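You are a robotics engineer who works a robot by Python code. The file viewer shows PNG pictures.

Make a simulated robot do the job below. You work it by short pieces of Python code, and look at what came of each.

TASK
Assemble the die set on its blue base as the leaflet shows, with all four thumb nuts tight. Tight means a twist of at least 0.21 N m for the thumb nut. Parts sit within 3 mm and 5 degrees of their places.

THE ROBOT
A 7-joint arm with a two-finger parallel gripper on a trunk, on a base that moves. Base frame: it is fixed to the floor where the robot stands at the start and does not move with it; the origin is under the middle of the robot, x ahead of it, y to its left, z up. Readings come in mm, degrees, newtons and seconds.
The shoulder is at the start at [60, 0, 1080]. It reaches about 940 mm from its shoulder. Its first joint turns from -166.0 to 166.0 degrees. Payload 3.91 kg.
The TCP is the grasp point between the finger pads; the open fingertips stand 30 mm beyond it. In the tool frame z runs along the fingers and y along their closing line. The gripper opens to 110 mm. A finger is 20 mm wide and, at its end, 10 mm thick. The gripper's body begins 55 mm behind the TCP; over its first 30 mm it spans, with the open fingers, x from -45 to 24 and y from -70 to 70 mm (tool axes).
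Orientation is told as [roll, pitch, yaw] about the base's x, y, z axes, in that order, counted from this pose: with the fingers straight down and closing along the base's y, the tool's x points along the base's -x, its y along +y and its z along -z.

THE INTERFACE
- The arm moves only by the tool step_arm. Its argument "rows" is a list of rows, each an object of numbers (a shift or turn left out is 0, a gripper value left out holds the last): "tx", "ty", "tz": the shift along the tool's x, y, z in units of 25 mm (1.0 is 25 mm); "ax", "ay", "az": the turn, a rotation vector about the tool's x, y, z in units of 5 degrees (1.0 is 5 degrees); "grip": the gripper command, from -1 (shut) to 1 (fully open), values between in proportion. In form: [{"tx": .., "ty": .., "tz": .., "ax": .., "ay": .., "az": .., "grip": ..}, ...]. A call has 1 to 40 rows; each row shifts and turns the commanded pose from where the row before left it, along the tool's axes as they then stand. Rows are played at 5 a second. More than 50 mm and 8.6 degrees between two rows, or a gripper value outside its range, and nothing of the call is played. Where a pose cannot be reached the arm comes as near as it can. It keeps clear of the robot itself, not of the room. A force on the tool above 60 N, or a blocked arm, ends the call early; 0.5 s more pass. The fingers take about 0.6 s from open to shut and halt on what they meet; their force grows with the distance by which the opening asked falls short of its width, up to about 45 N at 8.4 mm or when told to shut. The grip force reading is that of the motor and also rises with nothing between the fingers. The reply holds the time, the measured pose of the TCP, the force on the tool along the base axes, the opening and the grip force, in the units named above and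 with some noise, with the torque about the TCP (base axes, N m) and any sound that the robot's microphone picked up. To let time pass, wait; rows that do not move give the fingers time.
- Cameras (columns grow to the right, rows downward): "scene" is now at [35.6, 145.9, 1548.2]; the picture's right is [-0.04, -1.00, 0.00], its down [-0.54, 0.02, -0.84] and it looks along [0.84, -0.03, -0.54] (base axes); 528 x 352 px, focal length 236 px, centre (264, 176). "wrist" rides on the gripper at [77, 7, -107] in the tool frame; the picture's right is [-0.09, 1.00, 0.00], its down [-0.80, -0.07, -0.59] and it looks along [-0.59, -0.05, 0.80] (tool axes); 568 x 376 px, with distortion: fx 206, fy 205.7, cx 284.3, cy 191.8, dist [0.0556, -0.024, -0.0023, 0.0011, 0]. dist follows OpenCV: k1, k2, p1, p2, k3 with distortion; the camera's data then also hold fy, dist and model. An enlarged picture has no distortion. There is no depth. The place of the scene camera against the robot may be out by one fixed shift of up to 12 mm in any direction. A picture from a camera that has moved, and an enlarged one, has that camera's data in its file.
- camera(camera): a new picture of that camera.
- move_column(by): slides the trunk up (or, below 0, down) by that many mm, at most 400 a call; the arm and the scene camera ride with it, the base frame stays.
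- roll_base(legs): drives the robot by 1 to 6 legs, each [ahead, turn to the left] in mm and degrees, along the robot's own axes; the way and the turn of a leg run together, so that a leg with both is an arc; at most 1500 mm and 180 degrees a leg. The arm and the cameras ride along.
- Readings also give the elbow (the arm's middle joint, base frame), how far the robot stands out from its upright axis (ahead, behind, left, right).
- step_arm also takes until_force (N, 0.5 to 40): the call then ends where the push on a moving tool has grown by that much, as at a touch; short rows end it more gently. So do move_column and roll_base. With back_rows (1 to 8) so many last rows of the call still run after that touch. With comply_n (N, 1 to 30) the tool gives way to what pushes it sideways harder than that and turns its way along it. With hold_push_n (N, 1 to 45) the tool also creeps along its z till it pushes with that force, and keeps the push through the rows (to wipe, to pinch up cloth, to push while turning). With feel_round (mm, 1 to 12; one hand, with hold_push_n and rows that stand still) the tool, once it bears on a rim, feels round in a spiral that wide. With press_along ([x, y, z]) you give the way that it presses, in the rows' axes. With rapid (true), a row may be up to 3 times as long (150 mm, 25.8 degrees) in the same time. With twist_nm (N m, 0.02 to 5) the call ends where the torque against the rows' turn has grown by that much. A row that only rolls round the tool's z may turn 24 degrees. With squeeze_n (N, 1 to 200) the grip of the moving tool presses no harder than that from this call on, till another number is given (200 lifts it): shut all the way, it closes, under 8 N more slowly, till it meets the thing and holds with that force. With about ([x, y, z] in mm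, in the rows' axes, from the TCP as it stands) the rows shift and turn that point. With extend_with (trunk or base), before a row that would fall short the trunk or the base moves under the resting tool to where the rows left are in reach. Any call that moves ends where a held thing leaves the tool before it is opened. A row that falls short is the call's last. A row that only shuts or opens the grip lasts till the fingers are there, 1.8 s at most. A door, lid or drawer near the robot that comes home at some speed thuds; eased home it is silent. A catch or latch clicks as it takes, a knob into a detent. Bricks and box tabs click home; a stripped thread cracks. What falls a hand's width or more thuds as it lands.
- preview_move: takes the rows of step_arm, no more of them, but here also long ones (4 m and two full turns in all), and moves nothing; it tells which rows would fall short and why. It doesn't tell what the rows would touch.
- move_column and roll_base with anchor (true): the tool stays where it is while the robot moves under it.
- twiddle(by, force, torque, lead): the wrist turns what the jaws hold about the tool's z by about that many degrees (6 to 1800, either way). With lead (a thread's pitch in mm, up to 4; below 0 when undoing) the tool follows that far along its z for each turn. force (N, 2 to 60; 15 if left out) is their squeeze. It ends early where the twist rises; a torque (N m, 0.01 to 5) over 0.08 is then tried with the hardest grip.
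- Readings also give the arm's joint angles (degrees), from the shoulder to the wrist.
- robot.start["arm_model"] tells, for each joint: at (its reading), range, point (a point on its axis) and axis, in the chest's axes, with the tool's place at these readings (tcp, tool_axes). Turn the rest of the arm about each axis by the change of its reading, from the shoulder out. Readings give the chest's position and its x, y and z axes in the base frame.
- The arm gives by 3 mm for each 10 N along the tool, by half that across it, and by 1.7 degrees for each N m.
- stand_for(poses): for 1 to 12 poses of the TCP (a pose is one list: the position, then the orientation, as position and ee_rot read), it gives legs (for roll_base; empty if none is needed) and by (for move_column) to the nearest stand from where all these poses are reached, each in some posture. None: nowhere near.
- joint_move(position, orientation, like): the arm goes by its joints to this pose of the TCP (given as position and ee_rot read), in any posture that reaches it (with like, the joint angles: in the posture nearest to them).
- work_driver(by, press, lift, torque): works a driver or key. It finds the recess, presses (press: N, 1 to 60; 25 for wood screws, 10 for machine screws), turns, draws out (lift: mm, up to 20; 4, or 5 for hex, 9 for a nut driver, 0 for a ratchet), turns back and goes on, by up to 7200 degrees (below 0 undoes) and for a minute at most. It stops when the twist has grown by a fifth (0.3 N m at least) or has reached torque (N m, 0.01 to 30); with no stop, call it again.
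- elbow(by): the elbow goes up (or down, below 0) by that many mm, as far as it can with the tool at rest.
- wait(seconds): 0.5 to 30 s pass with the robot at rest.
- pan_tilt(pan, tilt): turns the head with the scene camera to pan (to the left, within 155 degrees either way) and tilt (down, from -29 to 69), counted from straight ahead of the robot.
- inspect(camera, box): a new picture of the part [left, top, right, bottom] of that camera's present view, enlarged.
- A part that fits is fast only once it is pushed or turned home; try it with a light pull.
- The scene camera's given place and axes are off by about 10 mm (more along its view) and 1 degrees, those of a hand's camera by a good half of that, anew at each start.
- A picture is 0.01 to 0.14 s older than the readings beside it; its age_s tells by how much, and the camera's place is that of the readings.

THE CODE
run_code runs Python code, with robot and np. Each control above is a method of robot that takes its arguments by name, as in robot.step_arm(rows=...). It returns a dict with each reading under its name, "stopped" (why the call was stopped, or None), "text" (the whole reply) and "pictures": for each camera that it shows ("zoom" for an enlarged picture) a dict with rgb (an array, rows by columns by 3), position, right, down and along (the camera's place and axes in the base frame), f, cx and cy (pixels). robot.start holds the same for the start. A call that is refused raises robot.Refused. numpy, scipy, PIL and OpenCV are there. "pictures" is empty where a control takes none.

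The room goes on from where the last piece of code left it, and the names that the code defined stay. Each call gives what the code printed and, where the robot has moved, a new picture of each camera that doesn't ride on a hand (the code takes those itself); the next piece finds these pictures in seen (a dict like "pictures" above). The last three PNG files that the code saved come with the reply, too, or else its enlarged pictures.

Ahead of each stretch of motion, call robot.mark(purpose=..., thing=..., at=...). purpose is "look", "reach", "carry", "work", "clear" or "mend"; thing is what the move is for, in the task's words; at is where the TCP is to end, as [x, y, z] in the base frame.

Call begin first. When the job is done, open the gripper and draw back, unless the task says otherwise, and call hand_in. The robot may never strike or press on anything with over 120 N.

Request:
begin()

```text
The code runs in /workdir/runs/start0.
t: 0.0
position: [313.9, -217.0, 1174.3]
ee_rot: [0.1, 0.0, 0.0]
wrist_force: [-0.2, -0.6, -0.6]
moment: [0.01, -0.01, -0.02]
opening: 110.0
grip_force: 0.1
joint angles: [-20.4, -12.4, -52.6, 116.5, -10.4, 71.4, -28.2]
elbow: [12.8, -50.6, 1455.0]
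trunk travel left (down, up): [-525.0, 85.0]
robot x, y, heading: [-0.3, 0.1, -0.2]
stands out: [367.0, 250.0, 258.0, 287.0]
chest position: [-0.1, -0.1, 1080.3]
chest axes: [[1.0, 0.0, 0.0], [0.0, 1.0, 0.0], [0.0, 0.0, 1.0]]
head pan, tilt: [-2.1, 32.5]
at 0 s; pictures: scene
```

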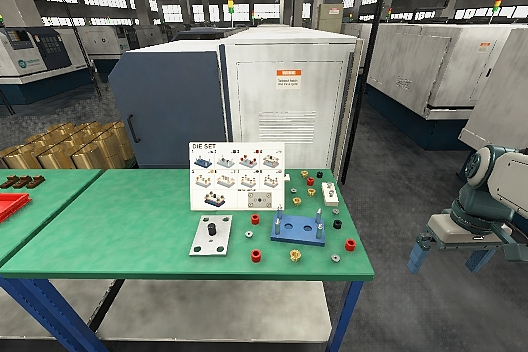

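```python
print(robot.start.keys())
print(robot.start['text'])
print(robot.start['arm_model'])
from PIL import Image
def save(p,name,scale=1):
    im=Image.fromarray(np.asarray(p['rgb']).astype(np.uint8))
    if scale!=1: im=im.resize((int(im.width*scale),int(im.height*scale)),Image.LANCZOS)
    im.save(name)
r=robot.inspect(camera='scene',box=[184,138,292,214])
z=r['pictures']['zoom']; print({k:v for k,v in z.items() if k!='rgb'}, z['rgb'].shape)
save(z,'leaf.png',2)
r=robot.inspect(camera='scene',box=[180,160,372,280])
z=r['pictures']['zoom']; save(z,'parts.png',2)
print(r['text'])
```

```text
dict_keys(['stopped', 'text', 't', 'position', 'ee_rot', 'wrist_force', 'moment', 'opening', 'grip_force', 'joint angles', 'elbow', 'trunk travel left (down, up)', 'robot x, y, heading', 'stands out', 'chest position', 'chest axes', 'head pan, tilt', 'pictures', 'arm_model'])
t: 0.0
position: [313.9, -217.0, 1174.3]
ee_rot: [0.1, 0.0, 0.0]
wrist_force: [-0.2, -0.6, -0.6]
moment: [0.01, -0.01, -0.02]
opening: 110.0
grip_force: 0.1
joint angles: [-20.4, -12.4, -52.6, 116.5, -10.4, 71.4, -28.2]
elbow: [12.8, -50.6, 1455.0]
trunk travel left (down, up): [-525.0, 85.0]
robot x, y, heading: [-0.3, 0.1, -0.2]
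stands out: [367.0, 250.0, 258.0, 287.0]
chest position: [-0.1, -0.1, 1080.3]
chest axes: [[1.0, 0.0, 0.0], [0.0, 1.0, 0.0], [0.0, 0.0, 1.0]]
head pan, tilt: [-2.1, 32.5]
{'at': [-20.41, -12.43, -52.61, 116.51, -10.39, 71.41, -28.2], 'range': [[-164.0, 164.0], [-84.0, 118.0], [-147.0, 147.0], [2.0, 147.0], [-164.0, 164.0], [-115.0, 115.0], [-172.0, 172.0]], 'point': [[60.0, 0.0, -159.9], [60.0, 0.0, 0.1], [37.0, -8.6, 111.4], [14.8, -48.9, 376.1], [115.6, -110.6, 375.6], [314.4, -217.2, 299.7], [314.4, -217.2, 229.7]], 'axis': [[0.0, 0.0, -1.0], [-0.3487, 0.9372, 0.0], [-0.2017, -0.075, 0.9766], [0.5154, 0.8397, 0.171], [0.8353, -0.4477, -0.319], [0.4724, 0.8814, 0.0], [-0.0001, 0.0001, -1.0]], 'slides': [False, False, False, False, False, False, False], 'tcp': [314.4, -217.2, 94.7], 'tool_axes': [[-1.0, -0.0001, 0.0001], [-0.0001, 1.0, 0.0001], [-0.0001, 0.0001, -1.0]]}
{'position': array([  35.6,  145.9, 1548.2]), 'right': array([-0.0368, -0.9993,  0.    ]), 'down': array([-0.5367,  0.0197, -0.8436]), 'along': array([ 0.843, -0.031, -0.537]), 'f': 1094.8, 'cx': 384.4, 'cy': 176.0, 'age_s': 0.032} (352, 528, 3)
2.75 times; it has an f, cx and cy of its own
at 0 s; pictures: leaf.png, parts.png
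```

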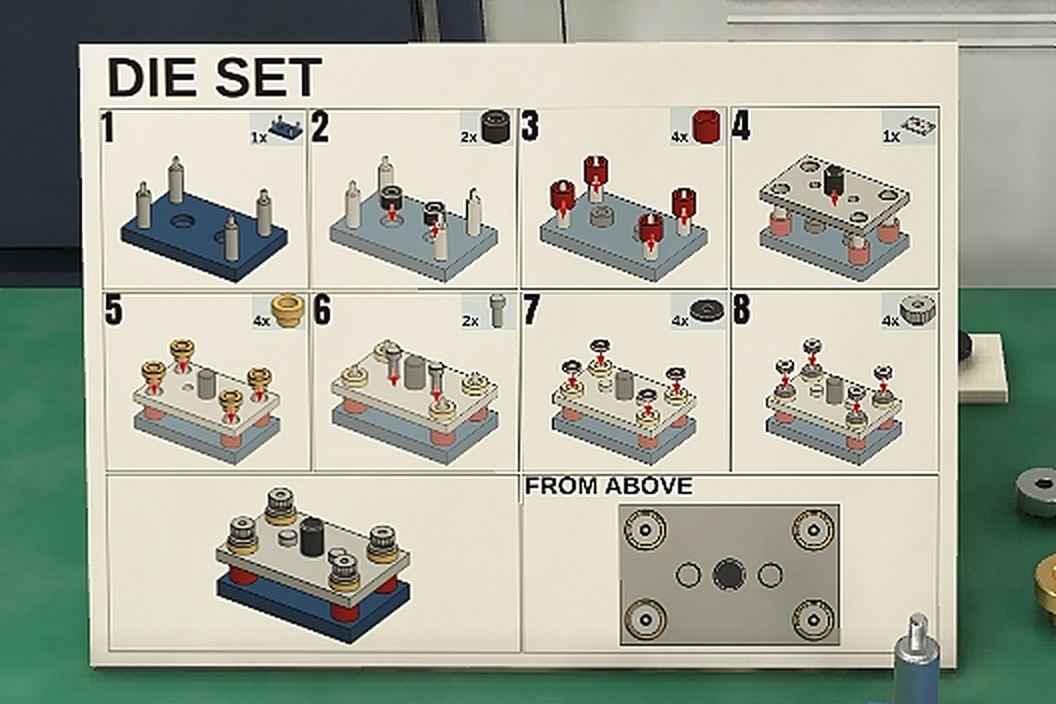

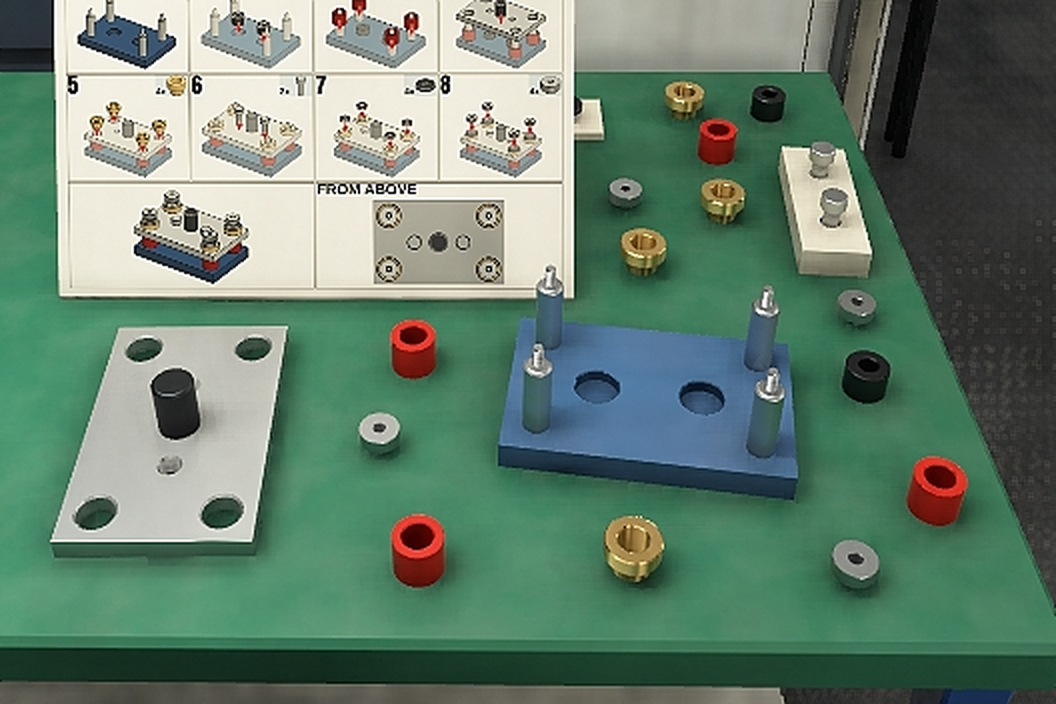

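```python
def zoom(box,name,cam='scene',s=2):
    r=robot.inspect(camera=cam,box=box)
    z=r['pictures']['zoom']; save(z,name,s); return z
z1=zoom([186,146,240,182],'a.png')
z2=zoom([232,146,286,182],'b.png')
z3=zoom([186,170,286,212],'c.png')
print(z1['f'],z1['rgb'].shape)
```

```text
2311.2 (352, 528, 3)
at 0 s; pictures: a.png, b.png, c.png
```

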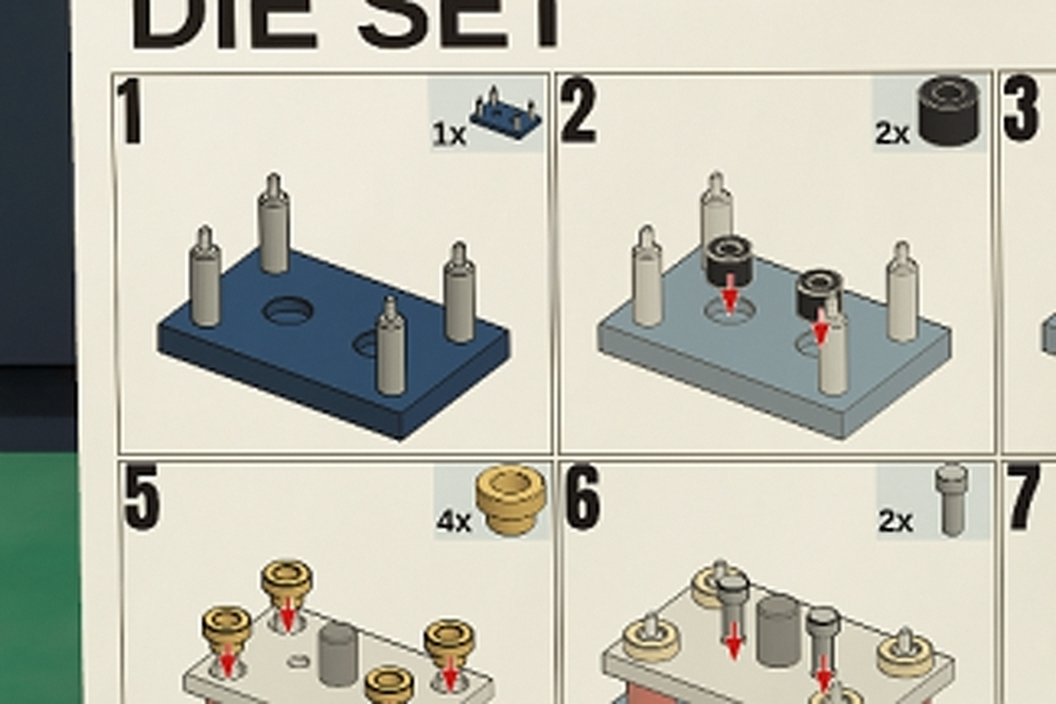

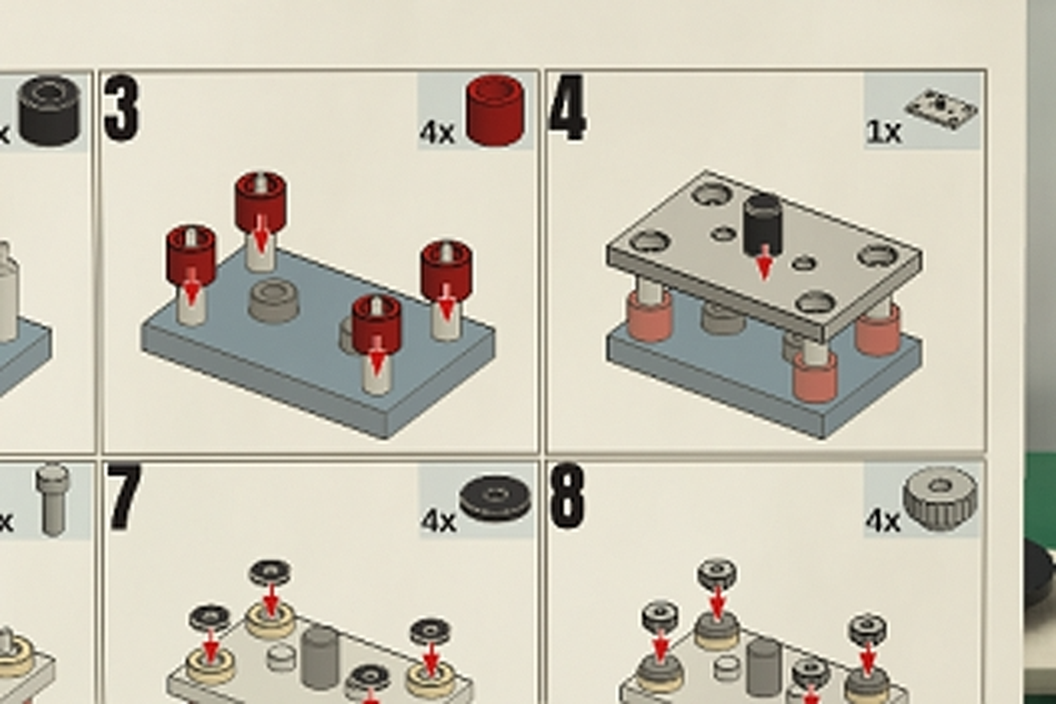

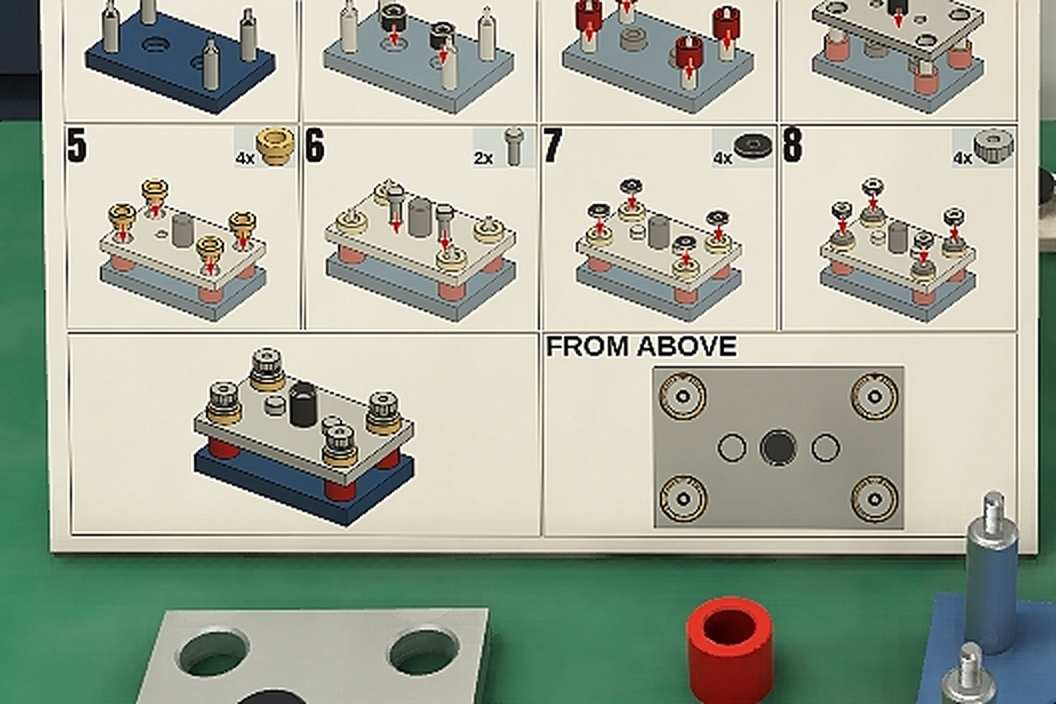

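```python
z4=zoom([272,162,350,214],'a.png')
z5=zoom([264,198,352,257],'b.png')
z6=zoom([184,208,272,267],'c.png')
```

```text
at 0 s; pictures: a.png, b.png, c.png
```

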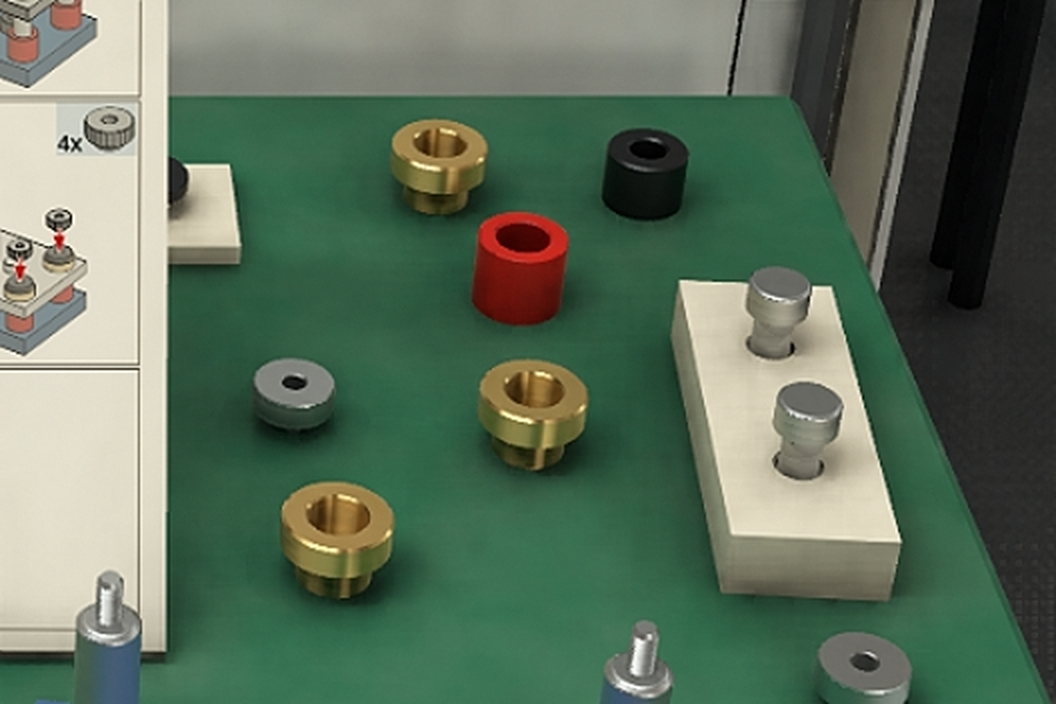

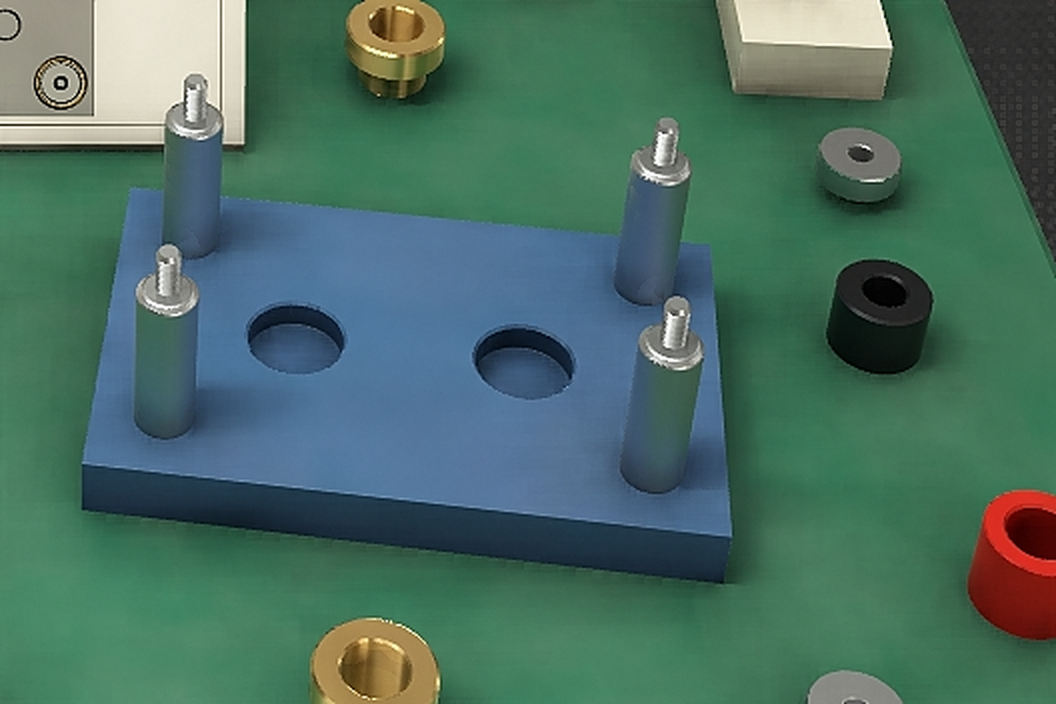

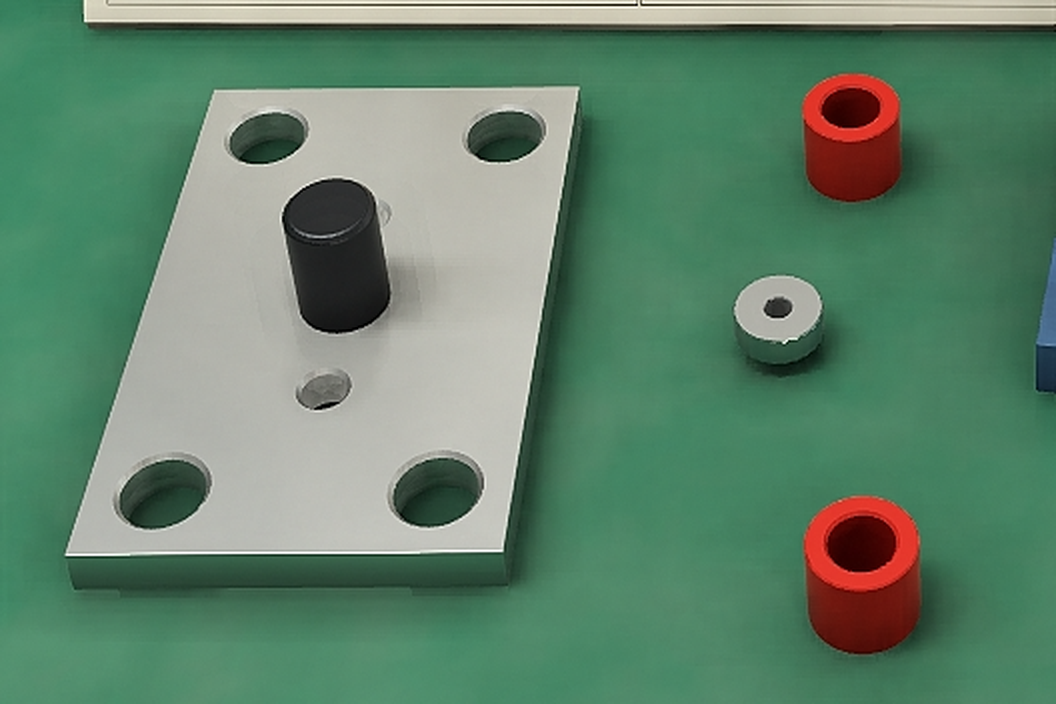

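```python
r=robot.camera(camera='wrist')
w0=r['pictures']['wrist']; print({k:v for k,v in w0.items() if k!='rgb'})
save(w0,'a.png',2)
r=robot.camera(camera='scene'); s0=r['pictures']['scene']; print({k:v for k,v in s0.items() if k!='rgb'})
save(s0,'b.png',2)
```

```text
{'position': array([ 236. , -208.4, 1282.2]), 'right': array([ 0.0856,  0.9963, -0.    ]), 'down': array([ 0.8009, -0.0689,  0.5949]), 'along': array([ 0.5927, -0.051 , -0.8038]), 'f': 206.0, 'cx': 284.3, 'cy': 191.8, 'fy': 205.7, 'dist': array([ 0.0556, -0.024 , -0.0023,  0.0011,  0.    ]), 'model': 'radial', 'age_s': 0.048}
{'position': array([  35.6,  145.9, 1548.2]), 'right': array([-0.0368, -0.9993,  0.    ]), 'down': array([-0.5367,  0.0197, -0.8436]), 'along': array([ 0.843, -0.031, -0.537]), 'f': 236.4, 'cx': 264.0, 'cy': 176.0, 'age_s': 0.032}
at 0 s; pictures: a.png, b.png
```

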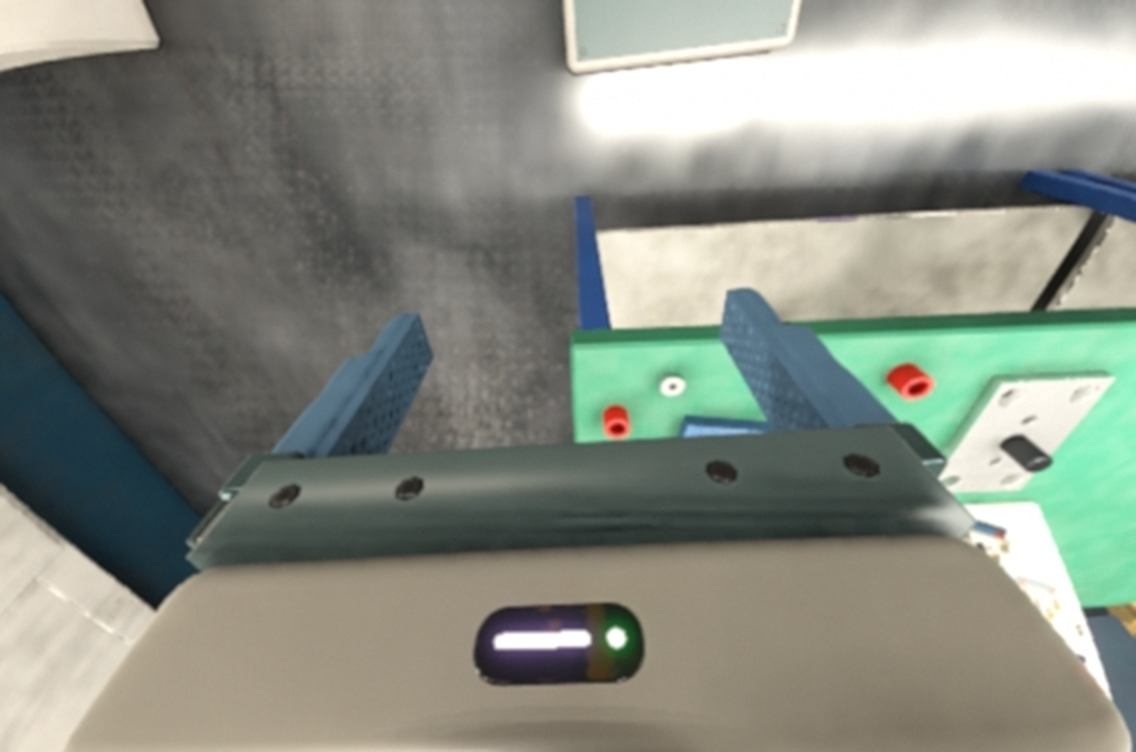

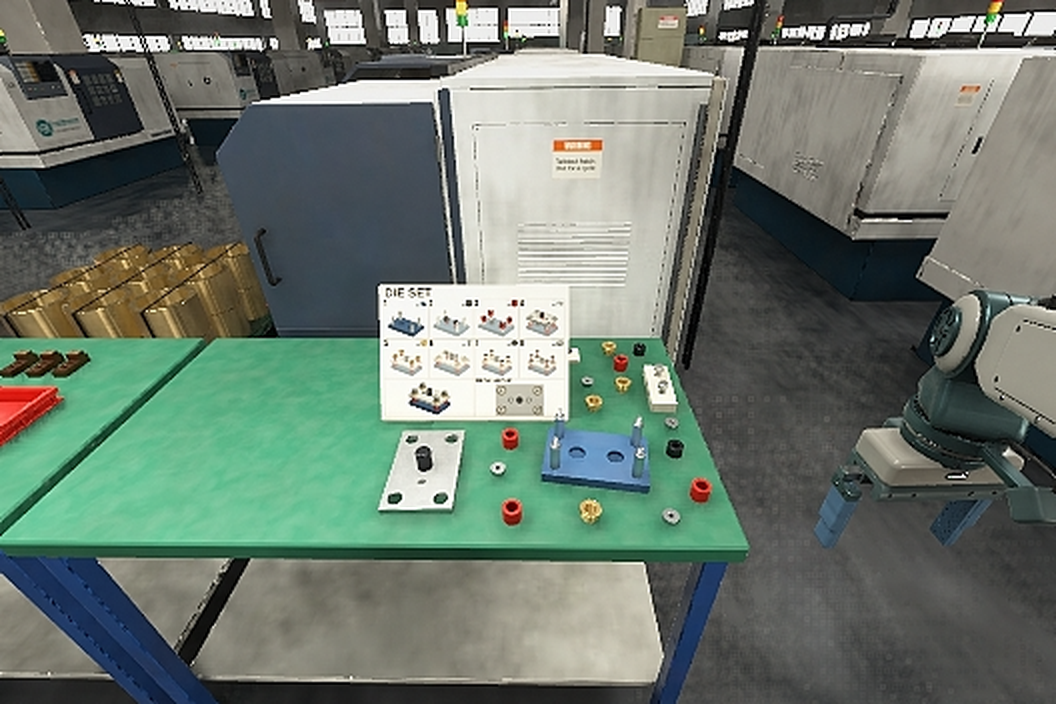

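```python
import cv2
from scipy.spatial.transform import Rotation as Rot
def ray(p,u,v):
    if 'dist' in p and p.get('dist') is not None:
        K=np.array([[p['f'],0,p['cx']],[0,p.get('fy',p['f']),p['cy']],[0,0,1.]])
        x,y=cv2.undistortPoints(np.array([[[u,v]]],float),K,np.array(p['dist'],float))[0,0]
    else:
        x=(u-p['cx'])/p['f']; y=(v-p['cy'])/p.get('fy',p['f'])
    d=np.array(p['right'])*x+np.array(p['down'])*y+np.array(p['along'])
    return np.array(p['position'],float), d/np.linalg.norm(d)
def onz(p,u,v,z):
    o,d=ray(p,u,v); return o+d*(z-o[2])/d[2]
def proj(p,X):
    X=np.atleast_2d(np.array(X,float))-np.array(p['position'])
    c=np.stack([X@np.array(p['right']),X@np.array(p['down']),X@np.array(p['along'])],1)
    if 'dist' in p and p.get('dist') is not None:
        K=np.array([[p['f'],0,p['cx']],[0,p.get('fy',p['f']),p['cy']],[0,0,1.]])
        return cv2.projectPoints(c,np.zeros(3),np.zeros(3),K,np.array(p['dist'],float))[0][:,0]
    return np.stack([p['cx']+p['f']*c[:,0]/c[:,2],p['cy']+p.get('fy',p['f'])*c[:,1]/c[:,2]],1)
def tri(rays):
    A=np.zeros((3,3));b=np.zeros(3)
    for o,d in rays:
        M=np.eye(3)-np.outer(d,d);A+=M;b+=M@o
    X=np.linalg.solve(A,b)
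    return X,[round(float(np.linalg.norm(np.cross(X-o,d))),1) for o,d in rays]
np.set_printoptions(precision=1,suppress=True)
wz1=zoom([276,150,376,225],'a.png','wrist')
wz2=zoom([430,165,568,262],'b.png','wrist')
z7=zoom([296,225,384,284],'c.png')
for z in (wz1,wz2,z7): print({k:v for k,v in z.items() if k!='rgb'},z['rgb'].shape)
```

```text
{'position': array([ 236. , -208.4, 1282.2]), 'right': array([ 0.1,  1. , -0. ]), 'down': array([ 0.8, -0.1,  0.6]), 'along': array([ 0.6, -0.1, -0.8]), 'f': 1033.6, 'cx': 77.1, 'cy': 209.4, 'age_s': 0.048} (377, 568, 3)
{'position': array([ 236. , -208.4, 1282.2]), 'right': array([ 0.1,  1. , -0. ]), 'down': array([ 0.8, -0.1,  0.6]), 'along': array([ 0.6, -0.1, -0.8]), 'f': 808.7, 'cx': -540.7, 'cy': 101.9, 'age_s': 0.048} (377, 568, 3)
{'position': array([  35.6,  145.9, 1548.2]), 'right': array([-0., -1.,  0.]), 'down': array([-0.5,  0. , -0.8]), 'along': array([ 0.8, -0. , -0.5]), 'f': 1410.2, 'cx': -189.4, 'cy': -292.3, 'age_s': 0.032} (352, 528, 3)
at 0 s; pictures: a.png, b.png, c.png
```

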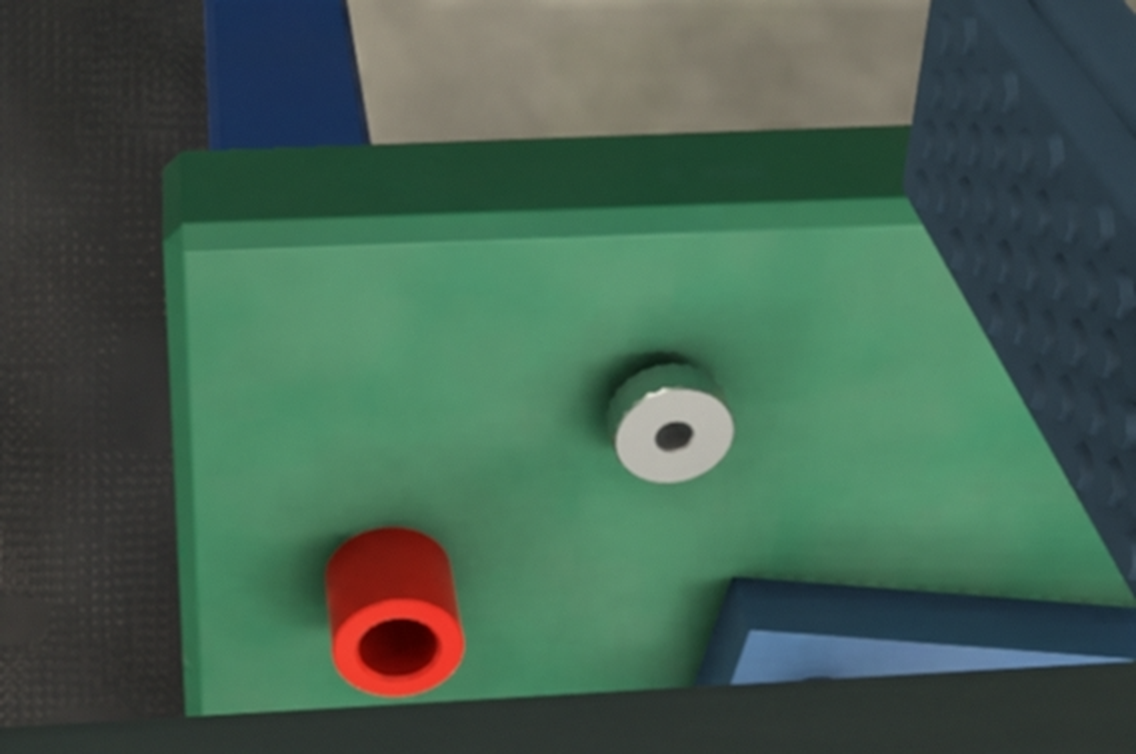

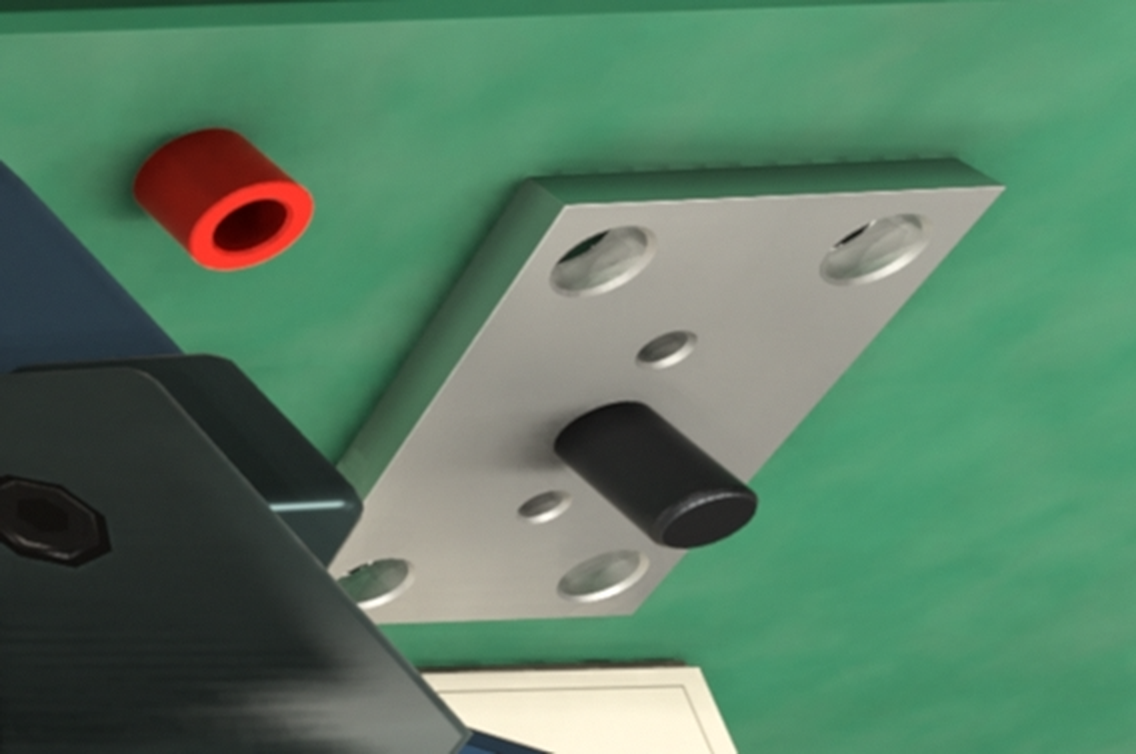

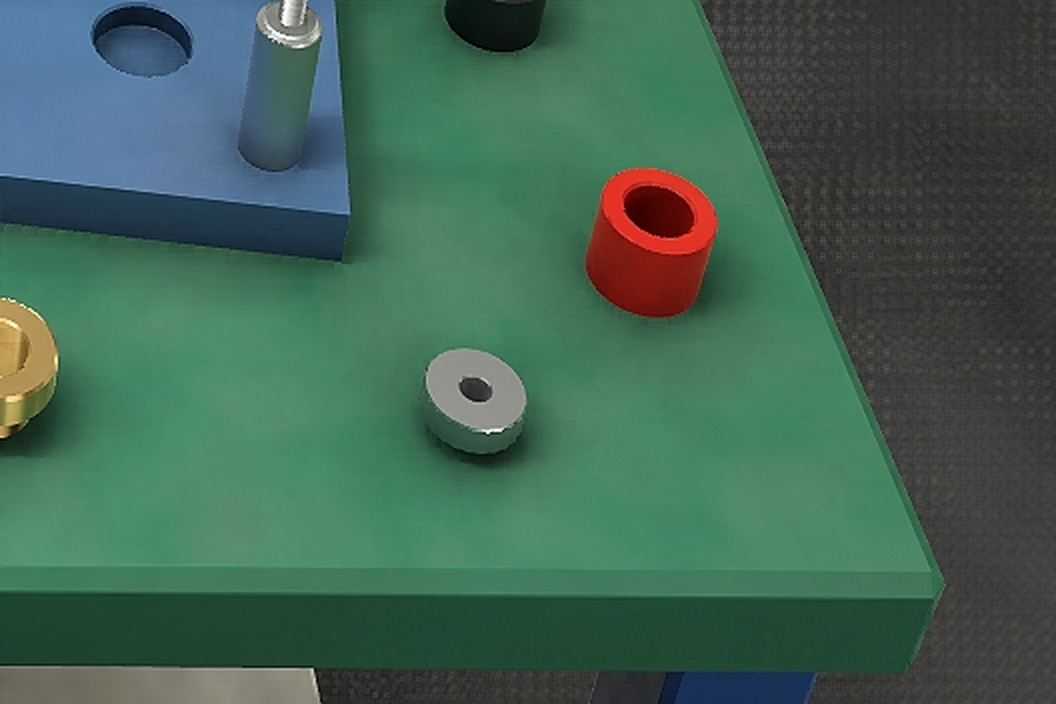

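```python
def R2(p,U,V,s=2): return ray(p,U/s,V/s)
pairs={'tablecorner':[(z7,931,571),(wz1,185,251)],
'nut_top':[(z7,476,389),(wz1,674,435)],
'red_top':[(z7,659,210),(wz1,399,647)],
'base_c_top':[(z7,350,213),(wz1,750,630)],
'base_c_bot':[(z7,344,261),(wz1,734,578)],
'red2_top':[(z6,862,543),(wz2,251,225)],
'plate_FR':[(z6,503,551),(wz2,566,206)],
'plate_FL':[(z6,66,554),(wz2,1004,186)],
'plate_FLb':[(z6,74,589),(wz2,957,158)],
'plate_BL':[(z6,215,90),(wz2,635,614)],
'knob':[(z6,329,209),(wz2,709,521)],
'leafBL':[(z6,85,24),(wz2,698,667)],
}
for k,v in pairs.items(): print(k,*tri([R2(*a) for a in v]))
```

```text
tablecorner [ 490.4 -222.5  879.3] [3.7, 3.7]
nut_top [ 541.4 -111.4  894.7] [3.5, 3.5]
red_top [ 592.7 -178.3  906.5] [3.6, 3.6]
base_c_top [600.6 -90.  900. ] [3.6, 3.6]
base_c_bot [598.3 -90.2 882.3] [3.3, 3.3]
red2_top [555.6 153.3 909.8] [3.4, 3.4]
plate_FR [565.6 254.3 898.7] [3.4, 3.4]
plate_FL [567.5 376.3 900.5] [3.4, 3.4]
plate_FLb [567.  376.2 886.6] [3.3, 3.3]
plate_BL [757.  369.6 902.6] [3.3, 3.3]
knob [662.2 312.8 939. ] [2.8, 2.8]
leafBL [804.6 425.2 892.8] [3.1, 3.1]
at 0 s; pictures: none, as the robot has not moved
```

```python
T=883
def P(p,U,V,h): return onz(p,U/2,V/2,T+h)
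rough={
'bush_far':P(z4,439,145,22),'black_far':P(z4,647,149,24),'red_far':P(z4,523,237,28),'nut_far':P(z4,294,381,14),
'bush_mid':P(z4,533,389,22),'bush_near':P(z4,338,514,22),'punch_far':P(z4,779,287,50),'punch_near':P(z4,808,403,50),
'nut_r':P(z5,860,153,14),'black_r':P(z5,884,291,24),'red_r':P(z7,659,210,28),'nut_f':P(z7,476,389,14),'bush_f':P(z5,375,668,22),
'red_l1':P(z6,851,107,28),'red_l2':P(z6,862,543,28),'nut_l':P(z6,779,306,14),'knob':P(z6,329,209,55),
'rackFR':P(z4,241,263,0),'rackBR':P(z4,232,165,8),'washer':P(z4,160,180,20),'tableBR':P(z4,790,97,0),'tableFR':P(z7,931,571,0),
'leafBR':P(z4,166,655,0),'leafBL':P(z6,85,24,0),
'pocketL':P(z5,296,338,18),'pocketR':P(z5,524,361,18),
'bFL':P(z5,83,462,18),'bFR':P(z5,732,537,18),'bBR':P(z5,710,245,18),'bBL':P(z5,131,188,18),
'holderFL':P(z4,722,592,0),'holderFR':P(z4,890,600,0),'holderBL':P(z4,680,281,25),'holderBR':P(z4,832,287,25)}
for k,v in rough.items(): print(k,v)
for zz in (150,250,350): print('robot base corner',onz(w0,286,36,zz),onz(w0,397,20,zz))
poses=[[*rough[k][:2],905,0,0,0] for k in ('bush_far','black_far','red_far','knob','red_r','nut_f','washer')]
print(robot.stand_for(poses=[[float(a) for a in p] for p in poses])['text'])
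poses=[[*rough[k][:2],905,0,0,0] for k in ('bush_far','black_far','red_far','red_r','nut_f','washer')]
print(robot.stand_for(poses=[[float(a) for a in p] for p in poses])['text'])
```

```text
bush_far [1069.4 -101.7  905. ]
black_far [1060.4 -179.6  907. ]
red_far [ 995.5 -118.3  911. ]
nut_far [929.4 -26.4 897. ]
bush_mid [ 910.8 -105.1  905. ]
bush_near [845.1 -28.1 905. ]
punch_far [ 928.3 -190.3  933. ]
punch_near [ 861.7 -181.6  933. ]
nut_r [ 776.8 -180.8  897. ]
black_r [ 698.3 -163.7  907. ]
red_r [ 593.5 -177.5  911. ]
nut_f [ 544.  -111.3  897. ]
bush_f [557.1  22.6 905. ]
red_l1 [736.4 155.4 911. ]
red_l2 [559.  153.2 911. ]
nut_l [662.  178.4 897. ]
knob [667.2 313.3 938. ]
rackFR [1024.   -21.1  883. ]
rackBR [1080.2  -24.4  891. ]
washer [1051.5    7.2  903. ]
tableBR [1136.3 -259.1  883. ]
tableFR [ 492.3 -221.1  883. ]
leafBR [803.8  31.1 883. ]
leafBL [820.8 429.8 883. ]
pocketL [690.2  27.9 901. ]
pocketR [677.4 -43.1 901. ]
bFL [640.2  99.3 901. ]
bFR [603.7 -90.7 901. ]
bBR [ 728.2 -115.3  901. ]
bBL [763.5  75.4 901. ]
holderFL [ 827.9 -151.8  883. ]
holderFR [ 822.  -204.9  883. ]
holderBL [ 969.6 -169.7  908. ]
holderBR [ 963.9 -222.8  908. ]
robot base corner [ 239.1 -201.9  150. ] [230.4 259.3 150. ]
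robot base corner [ 238.8 -202.4  250. ] [230.9 218.  250. ]
robot base corner [ 238.5 -203.   350. ] [231.4 176.7 350. ]
legs: None
by: None
legs: [[0.0, -35.0], [915.5, 0.0], [0.0, 35.0]]
by: 0.0
at 0 s; pictures: scene
```

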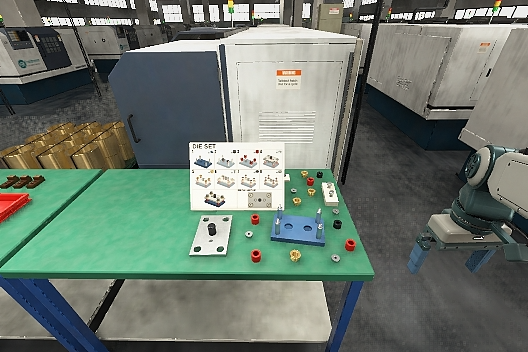

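```python
print('leg foot',onz(w0,288,99,0),onz(w0,295,99,0))
print('teal',onz(w0,0,148,0),onz(w0,50,200,0),onz(w0,100,255,0))
print('machine right', onz(s0,428,150,0), onz(s0,370,103,0), onz(s0,460,150,0))
print('black pole foot', onz(s0,343,184,0))
print('shelf corner',tri([ray(s0,332,341),ray(w0,299,115)]))
print('leaf top',tri([ray(s0,189,142),ray(w0,568,368)]))
for zt in (1050,1100,1150): print(onz(s0,285,142,zt),onz(s0,189,142,zt))
for tilt in (0,10,20):
  for ks in (('bush_far','black_far','red_far','knob','red_r','nut_f','washer'),):
    poses=[[*rough[k][:2],930 if k=='knob' else 910,0,(-tilt if k=='knob' else 0),90] for k in ks]
    print(tilt,robot.stand_for(poses=[[float(a) for a in p] for p in poses])['text'])
```

```text
leg foot [ 521.1 -211.8    0. ] [ 524.6 -171.7    0. ]
teal [  668.4 -2134.1     0. ] [ 1110.2 -2110.6     0. ] [ 1794.5 -2139.8     0. ]
machine right [ 3090.4 -2385.8     0. ] [ 5591.4 -2570.7     0. ] [ 3073.  -2857.3     0. ]
black pole foot [2259.9 -851.3    0. ]
shelf corner (array([ 503.1, -168.3,  390.3]), [3.3, 3.3])
leaf top (array([ 919.3,  414.8, 1153.3]), [0.7, 0.7])
[1134.6   -1.  1050. ] [1152.5  485.3 1050. ]
[1024.3   13.7 1100. ] [1040.4  451.3 1100. ]
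[ 914.    28.4 1150. ] [ 928.3  417.2 1150. ]
0 legs: None
by: None
10 legs: None
by: None
20 legs: None
by: None
at 0 s; pictures: scene
```

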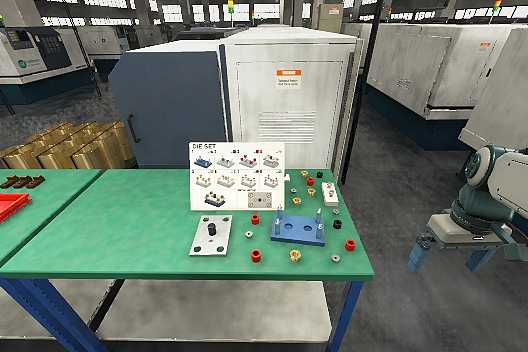

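```python
r=robot.camera(camera='wrist'); print(r.keys()); print(r['text'])
R0=np.diag([-1.,1,-1])
def RM(e): return Rot.from_euler('xyz',e,degrees=True).as_matrix()@R0
def EU(R): return Rot.from_matrix(R@R0.T).as_euler('xyz',degrees=True)
def row(p0,Ra,p1,Rb,g=None):
    t=Ra.T@(np.array(p1)-p0)/25; a=np.degrees(Rot.from_matrix(Ra.T@Rb).as_rotvec())/5
    d=dict(tx=float(t[0]),ty=float(t[1]),tz=float(t[2]),ax=float(a[0]),ay=float(a[1]),az=float(a[2]))
    if g is not None: d['grip']=float(g)
    return d
AM=robot.start['arm_model']
def fk(q,chest_p=np.zeros(3),chest_R=np.eye(3)):
    R=np.eye(3);t=np.zeros(3);pts=[]
    for i in range(7):
        a=np.array(AM['axis'][i]);a=a/np.linalg.norm(a);p=np.array(AM['point'][i])
        pts.append(R@p+t)
        Ri=Rot.from_rotvec(a*np.radians(q[i]-AM['at'][i])).as_matrix()
        t=t+R@(p-Ri@p);R=R@Ri
    pts.append(R@np.array(AM['tcp'])+t)
    return np.array(pts)@chest_R.T+chest_p, chest_R@R@np.array(AM['tool_axes']).T
for e in (2,10,20,30,140,147):
    pts,_=fk([0,0,0,e,0,0,0]); print(e,np.linalg.norm(pts[5]-pts[1]))
p0=np.array(robot.start['position']);Ra=RM(robot.start['ee_rot'])
def prev_from(stand,X,e):
    Rz=Rot.from_euler('z',stand[2],degrees=True).as_matrix()
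    Xl=Rz.T@(np.array(X)-[stand[0],stand[1],0]);Rl=Rz.T@RM(e)
    up=Xl+[0,0,120]
    return robot.preview_move(rows=[row(p0,Ra,up,Rl),row(up,Rl,Xl,Rl)])['text']
st=(860,-500,90)
for k,X,e in [('knob',[667,313,935],[0,-15,100]),('knob',[667,313,935],[0,-22,100]),('punch',[862,-182,950],[0,0,90]),('nut_r',[777,-181,917],[0,0,90]),('washer',[1051,170,925],[0,0,90]),('red_l2',[559,153,925],[0,0,90]),('nut_l',[662,178,917],[0,0,90])]:
    print(k,prev_from(st,X,e))
```

```text
dict_keys(['stopped', 'text', 'taken', 'pictures'])
taken
2 731.1752298966692
10 733.7774341758993
20 732.0114870380191
30 724.6838018162236
140 321.8689853444017
147 281.20969382914797
knob would fall short: row 1 (row 1: the arm is stretched; short by 13.0 mm and 0.0 degrees; another posture of the arm reaches the last pose; with extend_with the robot looks for a place from which the rows are in reach)
knob every row is in reach
punch would fall short: row 2 (row 2: joint 4 at its end (1 is at the shoulder); short by 36.0 mm and 0.0 degrees; the last pose is in reach with the trunk moved by -50.0 mm; with extend_with the robot looks for a place from which the rows are in reach)
nut_r would fall short: row 2 (row 2: joint 4 at its end (1 is at the shoulder); short by 30.0 mm and 0.0 degrees; the last pose is in reach with the trunk moved by -50.0 mm; with extend_with the robot looks for a place from which the rows are in reach)
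washer every row is in reach
red_l2 every row is in reach
nut_l every row is in reach
at 0 s; pictures: scene
```

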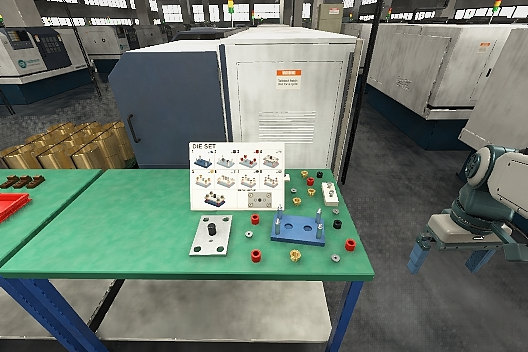

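```python
robot.mark(purpose='reach',thing='black die button at the far end of the table',at=[1060,-190,1174])
rho=284
r=robot.roll_base(legs=[[0,-68],[805,0],[rho*np.radians(103),103]])
print(r['text'])
```

```text
t: 11.5
position: [1133.1, -882.1, 1174.1]
ee_rot: [0.0, -0.1, 33.1]
wrist_force: [-0.6, -0.6, 0.2]
moment: [-0.01, -0.04, 0.0]
opening: 110.0
grip_force: 0.0
joint angles: [-20.3, -12.4, -52.6, 116.5, -10.4, 71.4, -28.3]
elbow: [791.3, -903.7, 1457.6]
trunk travel left (down, up): [-525.0, 85.0]
robot x, y, heading: [752.3, -872.4, 33.3]
stands out: [366.0, 255.0, 258.0, 288.0]
chest position: [750.7, -872.9, 1078.7]
chest axes: [[0.8371, 0.547, 0.0004], [-0.547, 0.8371, 0.0], [-0.0003, -0.0002, 1.0]]
head pan, tilt: [-2.1, 32.5]
cut short: leg 3
at 12 s; pictures: scene
```

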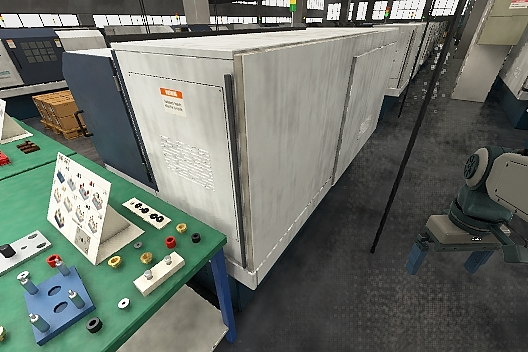

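```python
print(r['stopped'], [k for k in r.keys()])
s1=seen['scene']
print({k:v for k,v in s1.items() if k!='rgb'})
print('pole',onz(s1,372,252,0))
print('cab corner top',tri([ray(s1,245,56),ray(s0,355,41)]))
print('cab floor',onz(s1,241,312,0), onz(s1,254,290,0))
print('table BR',onz(s1,227,236,T), 'leg foot',onz(s1,232,341,0))
y1=zoom([100,180,188,239],'a.png')
y2=zoom([100,225,232,313],'b.png')
y3=zoom([0,235,132,345],'c.png')
```

```text
None ['stopped', 'text', 't', 'position', 'ee_rot', 'wrist_force', 'moment', 'opening', 'grip_force', 'joint angles', 'elbow', 'trunk travel left (down, up)', 'robot x, y, heading', 'stands out', 'chest position', 'chest axes', 'head pan, tilt', 'cut short', 'pictures']
{'position': array([ 700.3, -731.3, 1548.2]), 'right': array([ 0.5, -0.9, -0. ]), 'down': array([-0.5, -0.3, -0.8]), 'along': array([ 0.7,  0.4, -0.5]), 'f': 236.4, 'cx': 264.0, 'cy': 176.0, 'age_s': 0.025}
pole [2253.6 -817.7    0. ]
cab corner top (array([1280.3, -322.5, 1483.6]), [4.1, 4.1])
cab floor [1318.4 -186.9    0. ] [1486.6 -176.6    0. ]
table BR [1165.7 -289.1  883. ] leg foot [1157.  -238.8    0. ]
at 12 s; pictures: a.png, b.png, c.png
```

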